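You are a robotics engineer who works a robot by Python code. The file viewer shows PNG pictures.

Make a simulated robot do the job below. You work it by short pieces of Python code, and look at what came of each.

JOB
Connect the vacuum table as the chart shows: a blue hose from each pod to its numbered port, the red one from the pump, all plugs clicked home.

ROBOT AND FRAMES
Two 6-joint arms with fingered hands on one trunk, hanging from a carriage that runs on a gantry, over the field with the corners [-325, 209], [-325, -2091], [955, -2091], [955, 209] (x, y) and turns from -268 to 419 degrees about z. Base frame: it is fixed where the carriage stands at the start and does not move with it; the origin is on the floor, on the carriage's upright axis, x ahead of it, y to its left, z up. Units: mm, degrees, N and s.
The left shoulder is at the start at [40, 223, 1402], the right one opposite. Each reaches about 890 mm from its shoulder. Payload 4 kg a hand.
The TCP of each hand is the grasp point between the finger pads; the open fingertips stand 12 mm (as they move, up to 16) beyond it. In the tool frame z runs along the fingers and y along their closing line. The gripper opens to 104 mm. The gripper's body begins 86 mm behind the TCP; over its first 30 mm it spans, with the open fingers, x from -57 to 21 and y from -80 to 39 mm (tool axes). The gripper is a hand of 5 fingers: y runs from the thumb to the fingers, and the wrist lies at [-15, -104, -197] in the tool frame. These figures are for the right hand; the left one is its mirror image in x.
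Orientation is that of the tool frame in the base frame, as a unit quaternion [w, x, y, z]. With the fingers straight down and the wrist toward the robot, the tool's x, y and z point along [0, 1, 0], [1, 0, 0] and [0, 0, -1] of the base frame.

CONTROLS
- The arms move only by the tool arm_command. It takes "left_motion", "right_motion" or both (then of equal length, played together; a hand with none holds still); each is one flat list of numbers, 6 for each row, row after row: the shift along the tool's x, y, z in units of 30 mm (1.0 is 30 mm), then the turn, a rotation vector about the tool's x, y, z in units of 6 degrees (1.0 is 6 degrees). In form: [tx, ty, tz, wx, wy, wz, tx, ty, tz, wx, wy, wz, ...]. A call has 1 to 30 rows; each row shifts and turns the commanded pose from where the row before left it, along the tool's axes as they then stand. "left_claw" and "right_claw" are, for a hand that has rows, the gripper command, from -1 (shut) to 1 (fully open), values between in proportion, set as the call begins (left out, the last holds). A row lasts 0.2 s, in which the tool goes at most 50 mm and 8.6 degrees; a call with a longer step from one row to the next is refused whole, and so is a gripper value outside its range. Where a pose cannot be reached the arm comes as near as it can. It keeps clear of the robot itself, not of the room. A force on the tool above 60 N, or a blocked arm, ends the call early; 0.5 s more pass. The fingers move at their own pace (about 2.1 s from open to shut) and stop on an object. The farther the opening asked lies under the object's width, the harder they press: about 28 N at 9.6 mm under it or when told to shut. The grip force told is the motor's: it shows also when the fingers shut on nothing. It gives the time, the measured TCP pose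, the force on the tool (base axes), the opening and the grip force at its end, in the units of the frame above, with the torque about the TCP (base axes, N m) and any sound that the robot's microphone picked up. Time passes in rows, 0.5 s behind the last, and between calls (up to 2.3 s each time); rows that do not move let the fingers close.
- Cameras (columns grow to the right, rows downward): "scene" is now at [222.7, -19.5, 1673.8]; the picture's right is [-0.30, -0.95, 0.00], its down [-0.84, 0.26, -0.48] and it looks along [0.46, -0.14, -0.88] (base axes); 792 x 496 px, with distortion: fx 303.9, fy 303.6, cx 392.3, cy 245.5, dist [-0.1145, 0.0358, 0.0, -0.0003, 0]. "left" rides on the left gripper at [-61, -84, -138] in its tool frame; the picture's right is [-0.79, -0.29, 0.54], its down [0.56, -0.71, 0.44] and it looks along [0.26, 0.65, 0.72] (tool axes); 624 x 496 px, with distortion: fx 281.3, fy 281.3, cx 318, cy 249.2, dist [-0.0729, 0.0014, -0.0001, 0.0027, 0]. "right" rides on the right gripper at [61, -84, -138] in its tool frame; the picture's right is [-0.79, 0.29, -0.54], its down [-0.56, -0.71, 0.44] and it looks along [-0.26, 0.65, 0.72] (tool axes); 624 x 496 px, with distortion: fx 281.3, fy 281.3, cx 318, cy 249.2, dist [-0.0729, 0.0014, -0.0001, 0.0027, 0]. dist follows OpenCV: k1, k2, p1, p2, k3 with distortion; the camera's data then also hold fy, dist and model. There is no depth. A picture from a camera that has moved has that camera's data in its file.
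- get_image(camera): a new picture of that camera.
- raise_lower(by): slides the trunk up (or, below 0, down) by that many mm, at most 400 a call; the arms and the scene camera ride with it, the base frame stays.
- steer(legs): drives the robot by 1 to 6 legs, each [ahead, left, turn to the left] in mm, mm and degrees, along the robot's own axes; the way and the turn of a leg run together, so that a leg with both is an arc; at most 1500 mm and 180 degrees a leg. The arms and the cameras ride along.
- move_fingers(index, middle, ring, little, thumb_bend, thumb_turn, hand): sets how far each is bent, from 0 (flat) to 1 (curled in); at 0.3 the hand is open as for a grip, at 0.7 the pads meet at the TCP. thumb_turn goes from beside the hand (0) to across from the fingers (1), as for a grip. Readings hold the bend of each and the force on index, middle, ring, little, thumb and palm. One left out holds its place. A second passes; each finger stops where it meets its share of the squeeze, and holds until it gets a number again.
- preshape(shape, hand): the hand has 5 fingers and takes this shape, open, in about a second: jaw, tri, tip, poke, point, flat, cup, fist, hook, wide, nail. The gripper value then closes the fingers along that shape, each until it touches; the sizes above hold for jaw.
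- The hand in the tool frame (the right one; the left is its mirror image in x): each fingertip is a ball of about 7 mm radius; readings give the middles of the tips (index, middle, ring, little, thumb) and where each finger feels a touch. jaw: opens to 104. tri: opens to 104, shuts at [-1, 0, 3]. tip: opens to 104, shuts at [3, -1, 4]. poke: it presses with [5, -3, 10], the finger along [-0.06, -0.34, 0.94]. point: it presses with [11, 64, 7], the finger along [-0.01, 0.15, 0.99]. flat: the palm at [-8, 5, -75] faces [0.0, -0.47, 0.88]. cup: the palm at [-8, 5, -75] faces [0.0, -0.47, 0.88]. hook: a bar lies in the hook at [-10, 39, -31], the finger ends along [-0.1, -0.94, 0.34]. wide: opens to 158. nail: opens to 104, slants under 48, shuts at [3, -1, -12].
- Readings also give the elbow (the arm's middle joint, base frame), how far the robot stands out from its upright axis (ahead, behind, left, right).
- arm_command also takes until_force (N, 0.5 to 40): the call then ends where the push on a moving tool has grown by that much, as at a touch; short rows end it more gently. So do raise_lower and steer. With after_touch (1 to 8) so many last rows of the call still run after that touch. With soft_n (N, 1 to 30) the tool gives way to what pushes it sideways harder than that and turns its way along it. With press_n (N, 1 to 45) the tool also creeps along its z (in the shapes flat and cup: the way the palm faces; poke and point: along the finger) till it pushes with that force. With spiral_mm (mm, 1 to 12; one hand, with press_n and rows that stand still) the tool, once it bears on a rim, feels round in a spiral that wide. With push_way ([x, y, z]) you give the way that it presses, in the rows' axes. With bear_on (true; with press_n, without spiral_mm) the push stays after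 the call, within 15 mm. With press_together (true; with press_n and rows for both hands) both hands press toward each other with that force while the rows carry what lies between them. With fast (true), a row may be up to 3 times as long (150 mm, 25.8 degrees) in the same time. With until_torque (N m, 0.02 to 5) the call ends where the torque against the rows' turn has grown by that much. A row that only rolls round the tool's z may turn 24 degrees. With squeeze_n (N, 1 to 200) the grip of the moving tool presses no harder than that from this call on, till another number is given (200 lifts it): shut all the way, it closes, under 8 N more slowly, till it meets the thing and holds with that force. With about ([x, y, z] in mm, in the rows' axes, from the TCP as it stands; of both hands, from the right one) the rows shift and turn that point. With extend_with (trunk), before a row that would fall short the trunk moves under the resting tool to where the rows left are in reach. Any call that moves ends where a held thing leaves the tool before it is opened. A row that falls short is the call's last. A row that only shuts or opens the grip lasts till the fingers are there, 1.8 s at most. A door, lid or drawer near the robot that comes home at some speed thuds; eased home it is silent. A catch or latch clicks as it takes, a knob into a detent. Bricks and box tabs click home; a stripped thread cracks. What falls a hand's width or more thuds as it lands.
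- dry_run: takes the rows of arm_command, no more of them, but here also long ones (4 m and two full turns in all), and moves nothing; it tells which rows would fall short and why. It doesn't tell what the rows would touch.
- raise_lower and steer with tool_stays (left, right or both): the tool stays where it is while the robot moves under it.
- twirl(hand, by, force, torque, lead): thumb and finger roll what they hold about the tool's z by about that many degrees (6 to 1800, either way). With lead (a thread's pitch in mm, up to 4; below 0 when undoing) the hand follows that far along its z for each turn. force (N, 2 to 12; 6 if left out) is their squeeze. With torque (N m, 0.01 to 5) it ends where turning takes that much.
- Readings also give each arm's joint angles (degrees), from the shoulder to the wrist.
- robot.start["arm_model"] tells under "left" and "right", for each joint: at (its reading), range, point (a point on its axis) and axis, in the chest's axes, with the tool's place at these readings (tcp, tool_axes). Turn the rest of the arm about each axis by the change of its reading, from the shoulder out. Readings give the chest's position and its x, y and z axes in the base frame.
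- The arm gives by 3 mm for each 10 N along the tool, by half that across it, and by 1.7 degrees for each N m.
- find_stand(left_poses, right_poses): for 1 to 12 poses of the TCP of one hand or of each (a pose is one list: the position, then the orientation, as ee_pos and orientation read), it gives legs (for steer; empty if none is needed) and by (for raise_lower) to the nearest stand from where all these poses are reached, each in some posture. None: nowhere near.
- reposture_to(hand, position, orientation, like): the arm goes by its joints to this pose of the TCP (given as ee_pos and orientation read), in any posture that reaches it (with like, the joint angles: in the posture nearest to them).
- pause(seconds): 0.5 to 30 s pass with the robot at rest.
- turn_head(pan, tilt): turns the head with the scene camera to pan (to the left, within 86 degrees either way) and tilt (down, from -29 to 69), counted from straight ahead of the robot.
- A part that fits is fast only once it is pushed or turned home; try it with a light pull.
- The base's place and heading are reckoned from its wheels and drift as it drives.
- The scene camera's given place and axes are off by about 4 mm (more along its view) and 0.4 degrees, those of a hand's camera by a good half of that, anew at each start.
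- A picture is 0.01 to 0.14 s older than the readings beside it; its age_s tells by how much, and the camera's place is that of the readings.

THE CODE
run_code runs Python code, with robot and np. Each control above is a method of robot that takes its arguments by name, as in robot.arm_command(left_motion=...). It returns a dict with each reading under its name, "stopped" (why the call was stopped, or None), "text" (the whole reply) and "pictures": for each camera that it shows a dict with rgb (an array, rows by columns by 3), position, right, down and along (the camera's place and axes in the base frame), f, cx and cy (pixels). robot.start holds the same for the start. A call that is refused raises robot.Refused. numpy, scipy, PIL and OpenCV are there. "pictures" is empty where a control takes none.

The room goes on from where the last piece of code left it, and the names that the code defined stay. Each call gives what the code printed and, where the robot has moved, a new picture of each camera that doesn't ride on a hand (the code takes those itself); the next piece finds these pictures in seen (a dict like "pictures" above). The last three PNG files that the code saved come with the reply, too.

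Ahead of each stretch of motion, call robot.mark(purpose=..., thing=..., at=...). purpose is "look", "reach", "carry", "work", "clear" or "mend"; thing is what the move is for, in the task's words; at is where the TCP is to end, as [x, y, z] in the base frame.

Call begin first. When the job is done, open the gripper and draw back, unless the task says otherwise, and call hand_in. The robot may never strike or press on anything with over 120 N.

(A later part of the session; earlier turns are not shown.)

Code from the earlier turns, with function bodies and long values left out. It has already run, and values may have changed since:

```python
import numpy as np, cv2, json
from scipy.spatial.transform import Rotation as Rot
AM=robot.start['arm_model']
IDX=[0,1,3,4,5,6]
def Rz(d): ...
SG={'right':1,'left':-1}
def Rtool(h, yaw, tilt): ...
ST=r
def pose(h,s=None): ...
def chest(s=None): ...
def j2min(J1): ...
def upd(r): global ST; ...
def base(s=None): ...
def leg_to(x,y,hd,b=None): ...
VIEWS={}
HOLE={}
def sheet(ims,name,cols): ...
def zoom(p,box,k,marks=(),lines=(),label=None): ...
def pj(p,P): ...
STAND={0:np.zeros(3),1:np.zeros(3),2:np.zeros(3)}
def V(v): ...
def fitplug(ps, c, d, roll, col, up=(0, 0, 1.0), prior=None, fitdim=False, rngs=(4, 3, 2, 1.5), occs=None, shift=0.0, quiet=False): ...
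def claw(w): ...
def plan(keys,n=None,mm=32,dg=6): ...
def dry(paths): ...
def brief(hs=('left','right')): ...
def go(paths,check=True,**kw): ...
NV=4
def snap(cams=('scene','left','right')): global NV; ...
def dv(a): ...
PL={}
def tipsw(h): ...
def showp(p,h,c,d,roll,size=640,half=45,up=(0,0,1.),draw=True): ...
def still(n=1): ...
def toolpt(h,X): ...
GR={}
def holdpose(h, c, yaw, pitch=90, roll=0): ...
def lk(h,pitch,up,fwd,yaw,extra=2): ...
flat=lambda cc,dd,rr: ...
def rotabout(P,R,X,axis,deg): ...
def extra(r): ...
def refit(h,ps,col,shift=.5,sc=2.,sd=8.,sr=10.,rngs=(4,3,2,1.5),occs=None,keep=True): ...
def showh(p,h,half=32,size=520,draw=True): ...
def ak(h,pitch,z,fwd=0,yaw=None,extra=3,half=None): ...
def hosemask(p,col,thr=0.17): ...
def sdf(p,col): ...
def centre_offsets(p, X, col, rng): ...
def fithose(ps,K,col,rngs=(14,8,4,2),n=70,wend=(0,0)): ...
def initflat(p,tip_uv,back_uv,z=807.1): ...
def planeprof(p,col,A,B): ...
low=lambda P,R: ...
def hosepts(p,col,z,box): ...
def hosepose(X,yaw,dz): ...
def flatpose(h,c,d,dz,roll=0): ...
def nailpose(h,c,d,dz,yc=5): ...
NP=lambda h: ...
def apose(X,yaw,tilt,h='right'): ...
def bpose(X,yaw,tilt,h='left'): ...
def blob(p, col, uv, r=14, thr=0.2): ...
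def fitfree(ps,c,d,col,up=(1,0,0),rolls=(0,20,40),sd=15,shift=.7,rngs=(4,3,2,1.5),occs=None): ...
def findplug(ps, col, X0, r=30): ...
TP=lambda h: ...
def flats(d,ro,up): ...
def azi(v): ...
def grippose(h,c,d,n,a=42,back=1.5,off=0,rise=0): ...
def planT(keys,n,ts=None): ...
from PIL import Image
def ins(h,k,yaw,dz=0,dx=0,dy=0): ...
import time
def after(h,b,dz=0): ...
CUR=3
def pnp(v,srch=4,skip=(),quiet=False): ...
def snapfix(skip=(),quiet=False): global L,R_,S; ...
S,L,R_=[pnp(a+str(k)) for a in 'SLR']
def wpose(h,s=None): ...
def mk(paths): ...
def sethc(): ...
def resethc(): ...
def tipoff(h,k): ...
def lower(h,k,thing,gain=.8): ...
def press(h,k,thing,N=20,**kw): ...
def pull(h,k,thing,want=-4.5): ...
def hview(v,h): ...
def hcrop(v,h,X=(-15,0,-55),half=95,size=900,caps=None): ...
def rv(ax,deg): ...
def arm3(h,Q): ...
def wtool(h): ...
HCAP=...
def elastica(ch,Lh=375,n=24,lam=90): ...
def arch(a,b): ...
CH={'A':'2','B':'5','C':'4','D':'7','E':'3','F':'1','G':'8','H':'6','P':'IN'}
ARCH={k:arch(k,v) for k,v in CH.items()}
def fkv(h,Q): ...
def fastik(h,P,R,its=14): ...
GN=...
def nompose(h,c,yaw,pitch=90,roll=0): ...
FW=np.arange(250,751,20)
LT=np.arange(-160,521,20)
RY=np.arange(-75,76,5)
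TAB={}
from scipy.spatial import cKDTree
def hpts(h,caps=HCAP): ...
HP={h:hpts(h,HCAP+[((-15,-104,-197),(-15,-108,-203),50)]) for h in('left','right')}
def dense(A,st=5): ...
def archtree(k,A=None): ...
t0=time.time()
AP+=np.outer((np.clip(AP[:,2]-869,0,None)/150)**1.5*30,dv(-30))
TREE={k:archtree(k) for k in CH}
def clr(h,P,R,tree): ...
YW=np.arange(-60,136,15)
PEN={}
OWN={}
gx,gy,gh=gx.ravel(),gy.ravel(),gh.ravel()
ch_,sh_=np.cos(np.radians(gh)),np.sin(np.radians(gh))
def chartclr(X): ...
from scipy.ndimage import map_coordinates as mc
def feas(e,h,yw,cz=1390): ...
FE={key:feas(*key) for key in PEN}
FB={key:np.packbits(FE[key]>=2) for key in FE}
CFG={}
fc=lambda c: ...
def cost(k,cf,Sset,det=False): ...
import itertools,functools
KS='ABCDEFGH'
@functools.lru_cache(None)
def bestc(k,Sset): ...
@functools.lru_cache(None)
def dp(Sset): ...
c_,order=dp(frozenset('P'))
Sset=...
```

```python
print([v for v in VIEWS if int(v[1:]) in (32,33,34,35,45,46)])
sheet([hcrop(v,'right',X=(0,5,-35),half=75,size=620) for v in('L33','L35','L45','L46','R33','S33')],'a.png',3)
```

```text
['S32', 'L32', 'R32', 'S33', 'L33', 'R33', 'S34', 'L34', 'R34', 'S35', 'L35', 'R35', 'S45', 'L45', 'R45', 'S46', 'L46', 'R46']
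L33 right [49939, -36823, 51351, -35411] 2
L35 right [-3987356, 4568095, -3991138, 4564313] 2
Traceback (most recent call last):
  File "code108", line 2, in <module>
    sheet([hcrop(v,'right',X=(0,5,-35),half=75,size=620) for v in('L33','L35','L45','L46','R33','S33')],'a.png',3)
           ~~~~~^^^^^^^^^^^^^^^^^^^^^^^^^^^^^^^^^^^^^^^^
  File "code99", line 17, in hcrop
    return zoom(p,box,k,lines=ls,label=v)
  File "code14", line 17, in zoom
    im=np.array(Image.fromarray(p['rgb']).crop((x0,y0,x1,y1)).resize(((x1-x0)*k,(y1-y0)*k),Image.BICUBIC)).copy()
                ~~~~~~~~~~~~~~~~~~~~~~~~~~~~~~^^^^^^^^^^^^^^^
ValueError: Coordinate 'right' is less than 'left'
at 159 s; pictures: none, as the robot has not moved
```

```python
sheet([hcrop(v,'right',X=(0,5,-35),half=75,size=620) for v in('L45','L46','S33','R33','R34','S45')],'a.png',3)
```

```text
L45 right [472, 204, 600, 332] 4
L46 right [472, 222, 594, 344] 5
S33 right [383, 197, 435, 249] 11
R33 right [205, 129, 499, 423] 2
R34 right [208, 133, 498, 423] 2
S45 right [340, 201, 394, 255] 11
at 159 s; pictures: a.png
```

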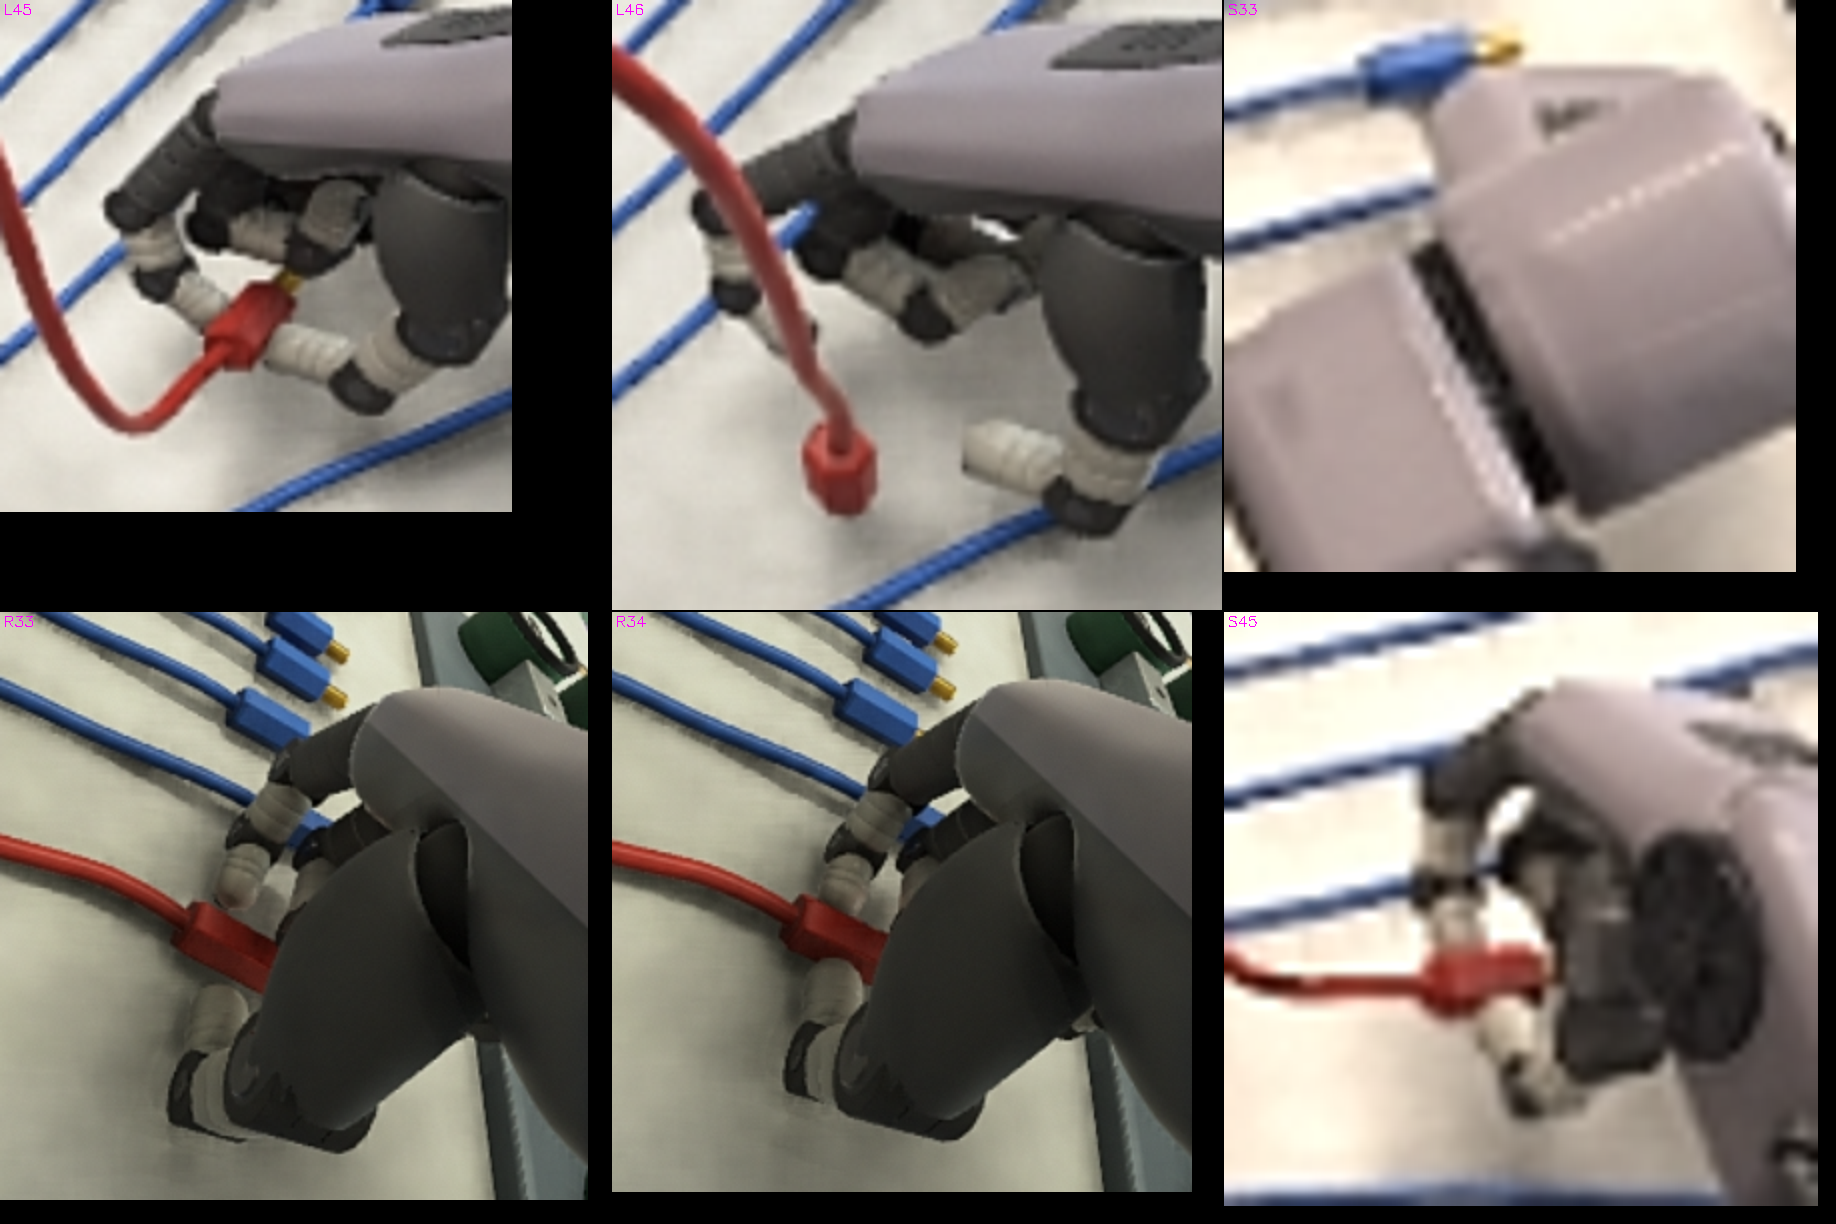

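```python
def mtab(fn,h,cz,fws,lats):
    T=[fn(fw,lt) for fw in fws for lt in lats];P=np.array([t[0] for t in T])-[0,0,cz];R=np.array([t[1] for t in T])
    mg,Q,e,_,_=fastik(h,P,R,18);return np.where((e<1)&(Q[:,2]>22)&(Q[:,4]>-112)&(Q[:,4]<-8),mg,-99).reshape(len(fws),len(lats))
lats=np.arange(-120,261,10);fws=np.arange(500,761,30)
def minlat(m): return ' '.join('%5s'%(int(lats[r>=1.5].min()) if (r>=1.5).any() else '-') for r in m)
print(' '*26,' '.join('%5d'%f for f in fws))
for cz in (1290,1340,1390):
    for ry in (0,10,20,30,40):
        print('%d grip  toe-in %2d      '%(cz,ry),minlat(mtab(lambda fw,lt:grippose('right',np.array([fw,-lt,828.]),np.array([0,0,-1.]),dv(ry),a=40),'right',cz,fws,lats)))
    for ry in (10,25,40):
        for tl in(-14,5):
            print('%d lift  toe-in %2d t%3d '%(cz,ry,tl),minlat(mtab(lambda fw,lt:apose([fw,-lt,1205],ry,tl),'right',cz,fws,lats)))
    for ry in (0,15): print('%d hold  toe-in %2d      '%(cz,ry),minlat(mtab(lambda fw,lt:nompose('right',[fw,-lt,1124],ry,54),'right',cz,fws,lats)))
    print('%d pick                 '%cz,minlat(mtab(lambda fw,lt:apose([fw,-lt,807],0,0),'right',cz,fws,lats)))
```

```text
500   530   560   590   620   650   680   710   740
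1290 grip  toe-in  0          90    90    80    70    50    20   -20   -40     -
1290 grip  toe-in 10          70    60    60    40    10   -30   -80     -     -
1290 grip  toe-in 20          50    40    30     0   -40  -100     -     -     -
1290 grip  toe-in 30          30    20   -10   -50  -110     -     -     -     -
1290 grip  toe-in 40          20   -10   -50  -110     -     -     -     -     -
1290 lift  toe-in 10 t-14      -     -     -     -   170   150   130   110    90
1290 lift  toe-in 10 t  5      -     -     -     -     -    90    70    50    30
1290 lift  toe-in 25 t-14      -     -     -     -   140   130   110    90    70
1290 lift  toe-in 25 t  5      -     -     -     -     -    60    40    20   -10
1290 lift  toe-in 40 t-14      -     -     -     -   110   100    80    60    40
1290 lift  toe-in 40 t  5      -     -     -     -     -    30    10   -20    30
1290 hold  toe-in  0           -     -     -   180   160   140   120   100    80
1290 hold  toe-in 15           -     -     -   140   120   100    90    70    40
1290 pick                    220   210   210   200   180   150   100   100     -
1340 grip  toe-in  0          80    80    70    60    40     0   -40     -     -
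1340 grip  toe-in 10          60    50    50    20   -10   -80     -     -     -
1340 grip  toe-in 20          40    30    10   -20  -100     -     -     -     -
1340 grip  toe-in 30          20    10   -30  -110     -     -     -     -     -
1340 grip  toe-in 40           0   -30  -110     -     -     -     -     -     -
1340 lift  toe-in 10 t-14      -     -     -   190   170   150   140   120   100
1340 lift  toe-in 10 t  5      -     -     -     -   110    90    80    60    30
1340 lift  toe-in 25 t-14      -     -     -   170   150   130   110    90    70
1340 lift  toe-in 25 t  5      -     -     -     -    80    60    40    20     0
1340 lift  toe-in 40 t-14      -     -     -     -   120   100    80    60    40
1340 lift  toe-in 40 t  5      -     -     -     -    50    30    10   -10     0
1340 hold  toe-in  0           -   210   200   190   170   150   120   100    80
1340 hold  toe-in 15           -     -   170   150   140   110    90    70    50
1340 pick                    210   210   200   190   160   120   100     -     -
1390 grip  toe-in  0          70    70    60    40    10   -20     -     -     -
1390 grip  toe-in 10          50    40    30   -10   -60     -     -     -     -
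1390 grip  toe-in 20          30    20   -20   -80     -     -     -     -     -
1390 grip  toe-in 30          10   -20   -80     -     -     -     -     -     -
1390 grip  toe-in 40         -20   -80     -     -     -     -     -     -     -
1390 lift  toe-in 10 t-14      -   230   220   200   190   160   140   120   100
1390 lift  toe-in 10 t  5      -     -     -   140   120   100    80    60    40
1390 lift  toe-in 25 t-14      -     -   200   180   160   140   110    90    70
1390 lift  toe-in 25 t  5      -     -     -   110    90    60    40    20     0
1390 lift  toe-in 40 t-14      -     -     -   150   130   110    80    60    40
1390 lift  toe-in 40 t  5      -     -     -    80    50    30    10   -10   -10
1390 hold  toe-in  0         230   220   210   200   180   160   130   100    80
1390 hold  toe-in 15         200   190   180   160   150   120   100    60    40
1390 pick                    200   200   190   170   130   130     -     -     -
at 159 s; pictures: none, as the robot has not moved
```

```python
DONE=['P']
def obstree(done=None,extra=None):
    pts=[TREE[k].data for k in(DONE if done is None else done)]
    return cKDTree(np.vstack(pts+([] if extra is None else [extra])))
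def fixedclr(X,r):
    # pods, pump, plate, chart
    d=chartclr(X)-r
    for k in 'ABCDEFGH':
        c=HOLE[k][:2]+[0,63 if k<'E' else -63];d=np.minimum(d,np.hypot(np.clip(np.linalg.norm(X[:,:2]-c,axis=1)-36,0,None),np.clip(X[:,2]-853,0,None))-r)
    lo,hi=np.array([1227,227,800]),np.array([1280,275,882]);d=np.minimum(d,np.linalg.norm(X-np.clip(X,lo,hi),axis=1)-r)
    return float(d.min())
def armpts(h,ps,b):
    C=np.array([b[0],b[1],b[3]]);A=Rz(b[2]);P=np.array([A.T@(p[0]-C) for p in ps]);R=np.array([A.T@p[1] for p in ps])
    mg,Q,e,Ps,As=fastik(h,P,R,18);X0,r0=HP[h];o=[]
    for i in range(len(ps)):
        w=Ps[i,3]+As[i,3]*209;t=np.linspace(0,1,9)[:,None]
        X=np.vstack([P[i]+X0@R[i].T,Ps[i,2]+(Ps[i,3]-Ps[i,2])*t[::2],Ps[i,3]+(w-Ps[i,3])*t,w+(Ps[i,4]-w)*t[::4]])
        o.append((X,np.r_[r0,[58]*5,np.linspace(45,32,9),[40]*3]))
    return o,np.where(e<1,mg,-99),Q
def bnow(): x,y,hd=base();return (float(x),float(y),float(hd),float(chest()[0][2]))
def chk(pp,b=None,done=None,extra=None):
    b=bnow() if b is None else b;T=obstree(done,extra);C=np.array([b[0],b[1],b[3]]);A=Rz(b[2]);W={}
    for h,ps in pp.items():
        o,mg,Q=armpts(h,ps,b);W[h]=[(X@A.T+C,r) for X,r in o]
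        print(h,'marg',mg.round(0).astype(int).tolist(),'J4min',int(Q[:,2].min()),'J6',int(Q[:,4].min()),int(Q[:,4].max()))
        print('   hoses',[int((T.query(X)[0]-r-3).min()) for X,r in W[h]],'\n   fixed',[int(fixedclr(X,r)) for X,r in W[h]])
    if len(W)==2: print('   hands',[int((np.linalg.norm(a[0][:,None]-c[0][None],axis=2)-a[1][:,None]-c[1][None]).min()) for a,c in zip(W['left'],W['right'])])
def arcs(b0,b1,n=16):
    u=leg_to(b1[0],b1[1],b1[2],b0[:3]);o=[]
    for t in np.linspace(0,1,n):
        th=np.radians(u[2]*t);M=np.eye(2) if abs(th)<1e-5 else np.array([[np.sin(th),-(1-np.cos(th))],[1-np.cos(th),np.sin(th)]])/th
        d=Rz(b0[2])[:2,:2]@M@np.array(u[:2])*t;o.append((b0[0]+d[0],b0[1]+d[1],b0[2]+u[2]*t,b0[3]))
    return o
def drivechk(poses,b1,b0=None,done=None,via=()):
    b0=bnow() if b0 is None else b0;T=obstree(done);bs=[];a=b0
    for w in list(via)+[b1]: bs+=arcs(a,w,14);a=bs[-1]
    print('drive x max %d y max %d'%(max(b[0] for b in bs),max(b[1] for b in bs)))
    for h,p in poses.items():
        (X,r),=armpts(h,[p],b0)[0];W=[X@Rz(b[2]).T+[b[0],b[1],b[3]] for b in bs]
        print(h,'drive hoses',[int((T.query(w)[0]-r-3).min()) for w in W],'\n   fixed',[int(fixedclr(w,r)) for w in W])
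def carry(T,b1,b0=None):
    # pose now that becomes T once the robot stands at b1
    b0=bnow() if b0 is None else b0;A=Rz(b0[2]-b1[2]);return np.array([b0[0],b0[1],0])+A@(T[0]-[b1[0],b1[1],0]),A@T[1]
def away(h,o=26,z=12):
    P,R=wpose(h);y=azi(R[:,1]);return P+dv(y-SG[h]*90)*o+[0,0,z],R
b1=(525,-640,90,1390)
c,d=PL['c1N'][:2]
TLp=nailpose('left',c,d,135)
TRr=bpose((650,-110,915),95,38,'right')
kL=[away('left'),(away('left',60,60)[0],Rtool('left',38,25)),carry(TLp,b1)]
a=plan({'left':kL,'right':[carry(TRr,b1)]},n=10)
pp={h:[wpose(h)]*2+a[h] for h in a}
print([k[0].round(0) for k in kL],pp['right'][-1][0].round(0))
chk(pp);drivechk({h:pp[h][-1] for h in pp},b1);print(dry(pp))
```

```text
[array([1184.,  108.,  875.]), array([1167.,  138.,  923.]), array([1111.,  245.,  930.])] [1326.    7.  919.]
left marg [2, 2, 4, 5, 4, 1, 0, -1, -1, 0, 1, 2] J4min 73 J6 -74 -65
   hoses [-5, -5, -2, 12, 29, 45, 66, 90, 102, 117, 120, 121] 
   fixed [53, 53, 47, 44, 57, 80, 76, 70, 67, 67, 66, 66]
right marg [7, 7, 8, 8, 8, 8, 9, 9, 9, 10, 10, 10] J4min 95 J6 -67 -47
   hoses [109, 109, 110, 110, 111, 113, 114, 115, 117, 118, 119, 119] 
   fixed [110, 110, 111, 113, 116, 118, 121, 124, 126, 129, 131, 132]
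   hands [111, 111, 121, 134, 144, 156, 176, 200, 227, 244, 252, 254]
drive x max 927 y max -366
left drive hoses [121, 171, 221, 274, 326, 380, 434, 488, 543, 597, 652, 706, 760, 814] 
   fixed [66, 65, 65, 65, 65, 75, 81, 100, 121, 144, 170, 197, 228, 260]
right drive hoses [119, 71, 33, 22, 43, 71, 114, 162, 213, 265, 317, 370, 415, 459] 
   fixed [132, 99, 78, 76, 77, 72, 70, 63, 61, 55, 61, 67, 88, 125]
(False, ["left hand would fall short: row 8, 9 (row 8: the arm would meet the robot's body; short by 22.0 mm and 6.0 degrees; another posture of the arm reaches the last pose; with extend_with the robot looks for a place from which the rows are in reach)"])
at 159 s; pictures: scene
```

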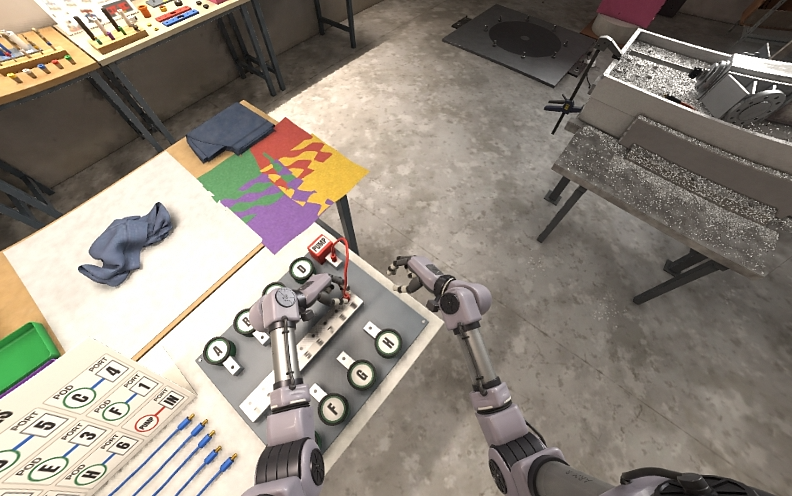

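```python
b1=(545,-640,90,1390)
TRr=bpose((665,-130,915),95,38,'right')
kL=[away('left'),(away('left',70,55)[0],Rtool('left',34,30)),carry(TLp,b1)]
a=plan({'left':kL,'right':[carry(TRr,b1)]},n=10)
pp={h:[wpose(h)]*2+a[h] for h in a}
chk(pp);drivechk({h:pp[h][-1] for h in pp},b1)
robot.mark(purpose='clear',thing='red hose plug in port IN',at=pp['left'][-1][0].round(0).tolist())
r=go(pp,left_claw=claw(26))
def drive(b1,purpose,thing,h,via=()):
    global CUR
    b0=bnow();P,R=wpose(h);A=Rz(b1[2]-b0[2]);at=np.array([b1[0],b1[1],0])+A@(P-[b0[0],b0[1],0])
    legs=[];a=b0[:3]
    for w in list(via)+[b1]: legs.append(leg_to(w[0],w[1],w[2],a));a=w[:3]
    robot.mark(purpose=purpose,thing=thing,at=at.round(0).tolist())
    r=upd(robot.steer(legs=legs));STAND[CUR+1]=STAND[CUR].copy();CUR+=1;resethc();print(np.round(bnow(),1));return r
if r:
    resethc();snapfix(quiet=True);im0=np.hstack([L['rgb'],R_['rgb']]);KRED=NV-1
    drive(b1,'reach','blue hose for pod G','left')
    r=upd(robot.preshape(shape='nail',hand='left'));brief()
    snapfix();Image.fromarray(np.vstack([im0,np.hstack([L['rgb'],R_['rgb']])])).resize((1872,1488),Image.BICUBIC).save('a.png')
```

```text
left marg [2, 2, 4, 6, 6, 6, 5, 5, 4, 4, 4, 4] J4min 73 J6 -75 -66
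   hoses [-5, -5, -2, 15, 38, 63, 89, 106, 122, 138, 139, 139] 
   fixed [53, 53, 47, 44, 57, 71, 65, 64, 64, 64, 65, 65]
right marg [7, 7, 8, 8, 8, 8, 8, 8, 9, 9, 9, 9] J4min 99 J6 -68 -47
   hoses [109, 109, 109, 110, 110, 110, 111, 112, 112, 113, 113, 113] 
   fixed [110, 110, 111, 111, 111, 112, 112, 113, 113, 114, 114, 114]
   hands [111, 111, 122, 136, 152, 173, 199, 227, 253, 265, 266, 266]
drive x max 927 y max -366
left drive hoses [139, 187, 237, 287, 339, 391, 444, 497, 550, 603, 656, 709, 761, 814] 
   fixed [65, 65, 65, 66, 65, 68, 77, 96, 118, 142, 168, 197, 227, 260]
right drive hoses [113, 72, 43, 40, 61, 88, 126, 170, 218, 267, 317, 367, 416, 458] 
   fixed [114, 83, 67, 67, 66, 63, 61, 57, 57, 49, 53, 63, 80, 115]
left err [-0.7 -0.5  1.2] 0.3 deg
right err [ 0.5 -0.2  0.1] 0.3 deg
>> left joints allow a turn about the tool's z of: [90.0, -20.0]
>> right joints allow a turn about the tool's z of: [30.0, -110.0]
left P [1093.4  255.5  931.7] F [0.3, -0.3, -0.3] w 26.0 g 0.1 tips [-7.0, 20.0, 3.2] [-0.2, -20.9, 3.4] ff [0.0, 0.0, 0.0, 0.0, 0.0, 0.0] q [22.8, -8.4, 0.0, 80.2, -7.1, -65.9, -1.7]
right P [1311.    -7.1  919.3] F [0.0, 0.4, 0.6] w 27.8 g 0.1 tips [6.8, 21.2, 4.0] [1.0, -21.3, 2.3] ff [0.1, 0.0, 0.0, 0.0, 0.1, 0.1] q [5.8, -1.7, 0.0, 98.9, 34.3, -67.8, 5.6]
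[ 544.8 -643.2   90.3 1390.8]
left P [337.7 -31.8 931. ] F [-0.5, 0.2, 0.6] w 96.1 g 0.1 tips [-10.1, 54.4, 6.0] [0.2, -58.9, 1.8] ff [0.1, 0.0, 0.1, 0.0, 0.0, 0.0] q [22.9, -8.4, 0.0, 80.1, -7.1, -65.8, -1.7]
right P [ 663.9 -130.1  918.4] F [0.9, -0.1, 0.7] w 27.8 g 0.1 tips [6.8, 21.2, 4.0] [1.0, -21.3, 2.3] ff [0.0, 0.0, 0.0, 0.1, 0.0, 0.0] q [5.8, -1.7, 0.0, 98.9, 34.3, -67.8, 5.5]
S59 n [ 0.06  0.18  0.09 -0.03  0.01 -0.03] {'1': 0.0, '2': 0.0, '3': 0.1, '4': 0.1, '5': 0.1, '6': 0.1, '7': 0.0, '8': 0.0, 'A': 0.1, 'B': 0.1, 'C': 0.1, 'D': 0.0, 'E': 0.2, 'F': 0.1, 'G': 0.0, 'H': 0.0}
L59 no holes
R59 n [ 0.15 -0.19 -0.17  0.03  0.04 -0.02] {'A': 0.0}
at 167 s; pictures: scene, a.png
```

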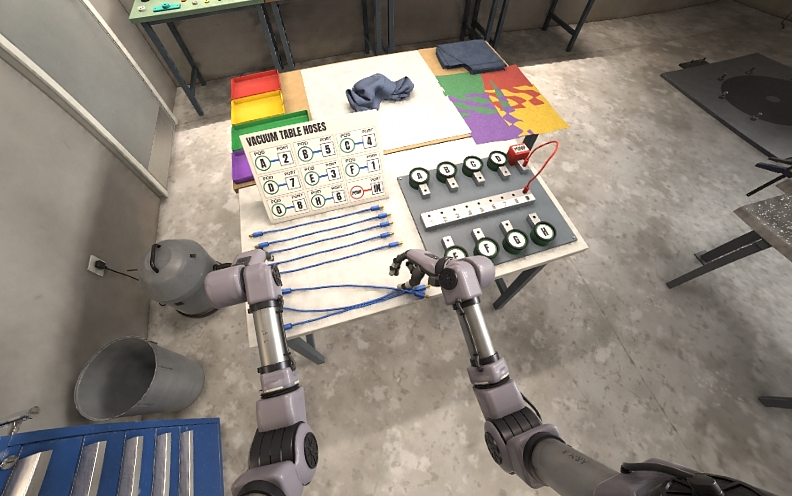

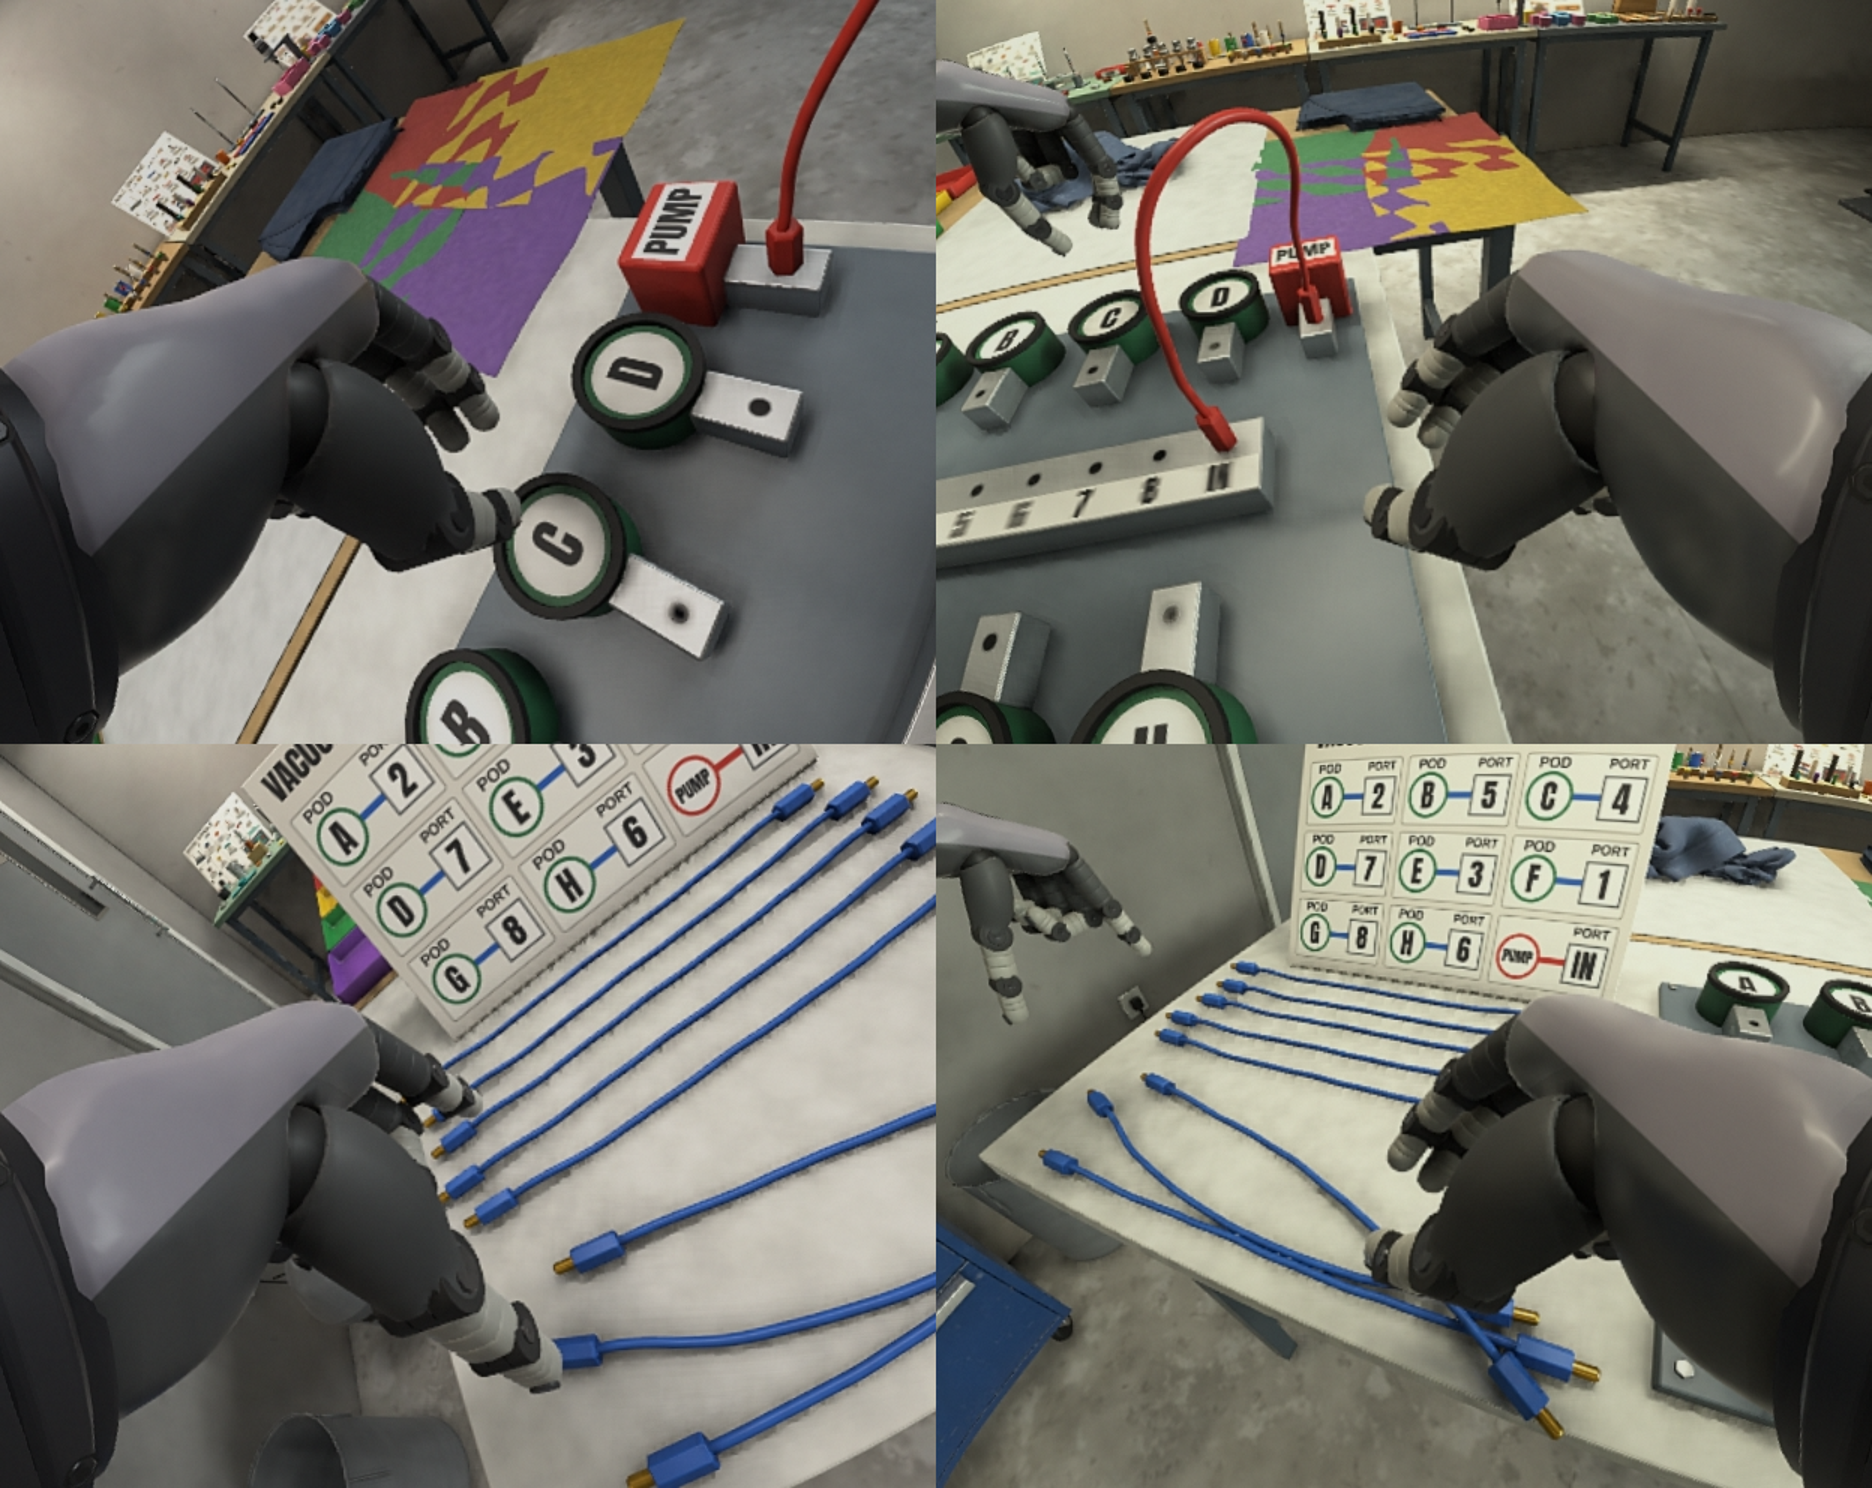

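```python
c,d,ro=fitplug([L,R_],PL['c1N'][0],PL['c1N'][1],0,'blue',prior=flat,rngs=(4,3,2,1.5),shift=1.0)
c,d,ro=fitplug([L],c,d,0,'blue',prior=flat,rngs=(3,2,1.5))
print(PL['c1N'][0],toolpt('left',c))
sheet([zoom(R_,(150,300,450,480),4),showp(L,'left',c,d,ro),zoom(S,(270,265,440,340),7),zoom(V('R50'),(0,250,400,496),3)],'a.png',2)
```

```text
c [345.41 -28.65 807.44] d [-0.99  0.14 -0.  ] roll -4 n [69, 27] sd [0.9 0.8 0.6 0.3 0.5 1.3] rms 0.60 [-0.1 -0.2 -0.1 -0.5]
c [345.34 -28.4  807.41] d [-0.99  0.14  0.  ] roll -5 n [69] sd [0.2 0.2 0.7 0.3 0.6 1.5] rms 0.61 
[344.51 -30.01 807.1 ] [ -8.01   3.27 123.57]
at 167 s; pictures: none, as the robot has not moved
```

```python
_sheet=sheet
def sheet(ims,name,cols):
    _sheet(ims,name,cols);im=Image.open(name);im.load();s=1900/max(im.size)
    if s<1: im.resize((int(im.size[0]*s),int(im.size[1]*s)),Image.LANCZOS).save(name)
sheet([zoom(R_,(150,300,450,480),4),showp(L,'left',c,d,ro),zoom(S,(270,265,440,340),7),zoom(V('R50'),(0,250,400,496),3)],'a.png',2)
```

```text
at 167 s; pictures: a.png
```

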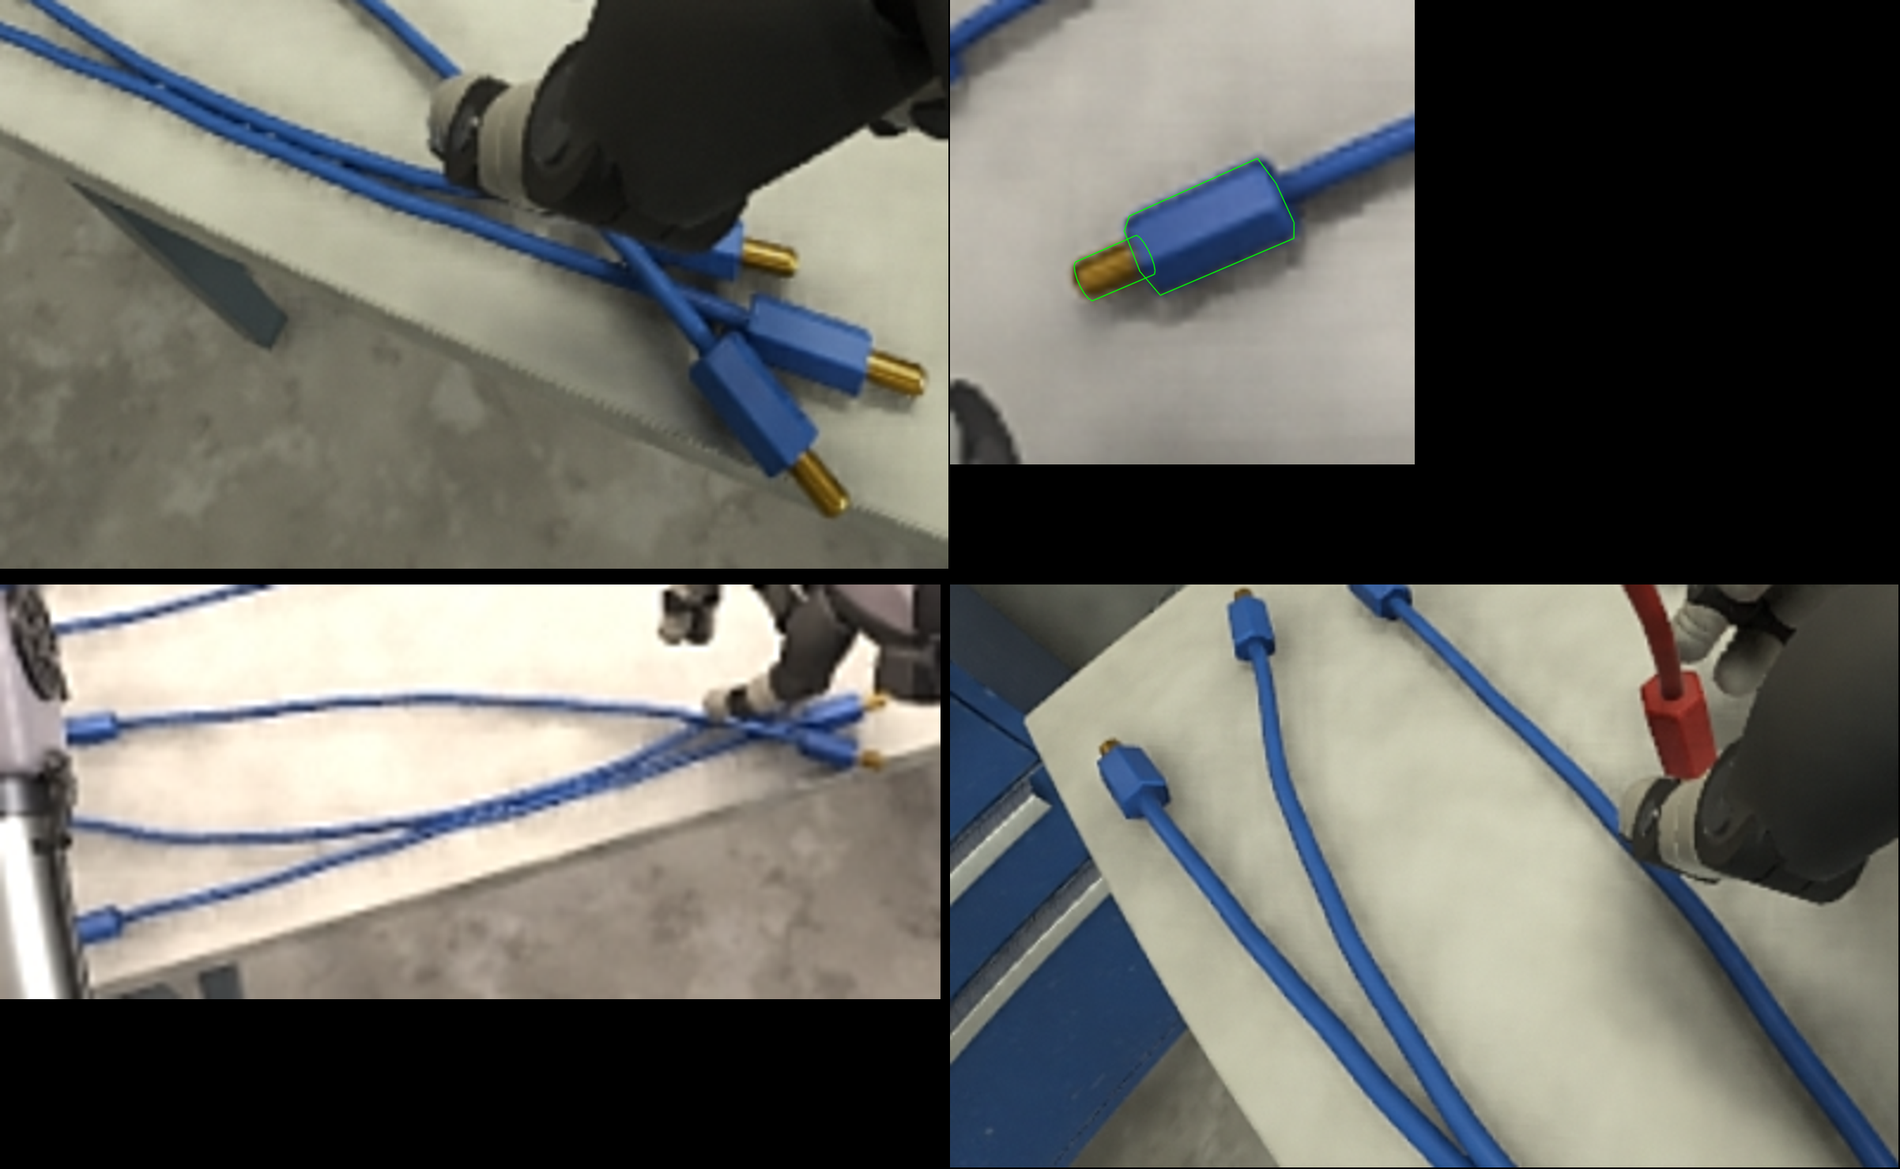

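```python
TH='blue hose for pod G'
pp=plan({'left':[nailpose('left',c,d,22)]},n=7);chk(pp)
robot.mark(purpose='reach',thing=TH,at=nailpose('left',c,d,0)[0].round(0).tolist())
r=go(pp,left_claw=claw(25))
snap3=lambda:globals().update(zip(('S','L','R_'),snap()))
snap3()
c,d,ro=fitplug([L],c,d,ro,'blue',prior=flat,rngs=(4,3,2,1.5))
print(toolpt('left',c),tipsw('left'),ST['left_fingertips'])
sheet([showp(L,'left',c,d,ro),showp(R_,'left',c,d,ro)],'a.png',2)
```

```text
left marg [4, 4, 5, 5, 6, 6, 7] J4min 55 J6 -64 -43
   hoses [815, 812, 809, 806, 803, 801, 799] 
   fixed [258, 250, 239, 229, 221, 215, 213]
left err [ 1.7 -0.1  0.3] 0.4 deg
>> left joints allow a turn about the tool's z of: [60.0, -70.0]
left P [343.1 -27.1 817.8] F [-0.8, 0.0, 0.1] w 28.4 g 0.0 tips [-8.0, 19.6, -12.2] [0.1, -21.9, -12.9] ff [0.1, 0.0, 0.0, 0.0, 0.0, 0.0] q [24.8, -7.0, 0.0, 56.1, -7.2, -44.0, 0.7]
c [345.63 -26.69 806.95] d [-0.99  0.14 -0.01] roll -6 n [71] sd [0.2 0.3 0.6 0.4 0.5 0.8] rms 0.74 
[-2.6   0.52 10.84] (array([352.25,  -8.04, 830.03]), array([341.8 , -49.01, 830.62])) [[-8.0, 19.6, -12.2], [10.0, -3.7, -47.2], [25.7, -7.2, -55.5], [42.0, -8.7, -61.7], [0.1, -21.9, -12.9]]
at 169 s; pictures: scene, a.png
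```

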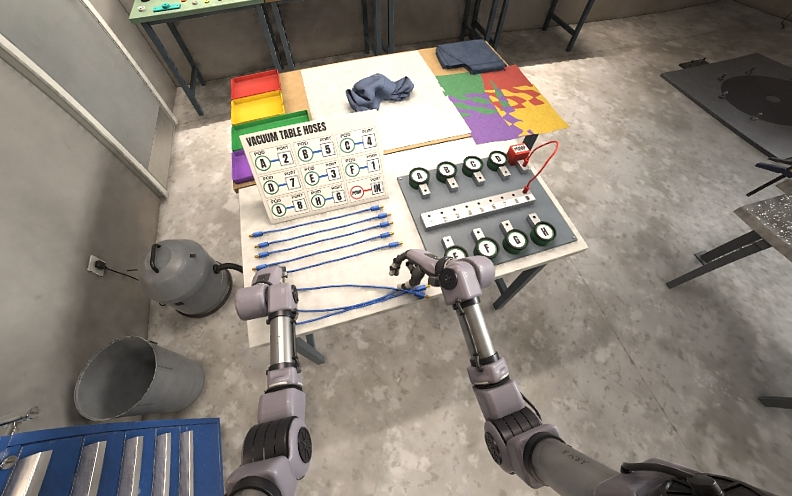

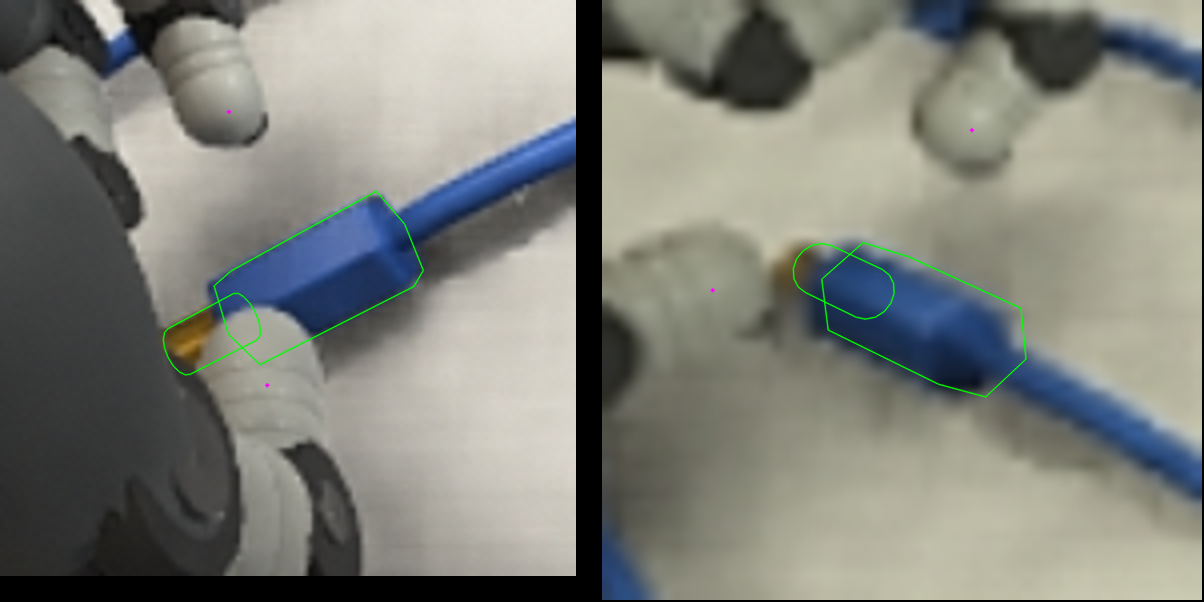

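```python
def nailgrab(h,c,d,thing,side=0):
    off=lambda s:dv(azi(d)+SG[h]*90)*s
    T=nailpose(h,c,d,4);M=nailpose(h,c,d,11)
    robot.mark(purpose='reach',thing=thing,at=nailpose(h,c+off(side),d,0)[0].round(0).tolist())
    r=go({h:[(M[0]+off(side*.65),M[1]),(T[0]+off(side),T[1])]},check=False)
    r=upd(robot.arm_command(**{h+'_motion':still(3)},press_n=3));brief([h]);print(ST.get(h+'_touch'))
    if wpose(h)[0][2]>799.5: print('too high');return False
    r=upd(robot.arm_command(**{h+'_motion':still(4),h+'_claw':-1},squeeze_n=7,press_n=3));brief([h]);print(ST.get(h+'_touch'),ST['time_s']);return True
nailgrab('left',c,d,TH)
snap3();sheet([zoom(L,(215,205,415,405),4),showp(R_,'left',c,d,ro,draw=False)],'a.png',2)
```

```text
left err [-1.6 -0.4  1.8] 0.3 deg
>> left joints allow a turn about the tool's z of: [50.0, -60.0]
left P [340.1 -25.7 801.3] F [0.8, -0.8, -0.5] w 24.5 g 0.0 tips [-8.0, 19.6, -12.2] [-0.5, -21.2, -12.7] ff [0.0, 0.0, 0.1, 0.1, 0.0, 0.1] q [26.3, -6.4, 0.0, 50.3, -6.7, -39.8, 1.6]
left P [340.5 -25.8 796.8] F [-0.5, 0.5, 0.7] w 24.5 g 0.0 tips [-8.0, 19.6, -12.2] [-1.1, -20.8, -12.8] ff [0.0, 0.0, 0.1, 0.0, 0.1, 0.0] q [26.6, -6.4, 0.0, 48.8, -6.8, -38.7, 1.9]
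None
left P [341.6 -25.4 795.8] F [0.7, -1.1, 3.1] w 13.2 g 6.8 tips [-7.4, 11.8, -12.7] [-0.6, -15.5, -14.1] ff [5.6, 0.1, 0.0, 0.0, 6.5, 0.0] q [26.8, -6.3, 0.0, 48.3, -6.8, -38.3, 2.0]
[[-6.8, 5.6, -12.5], None, None, None, [-0.8, -11.1, -11.1]] 172.9
at 173 s; pictures: scene, a.png
```

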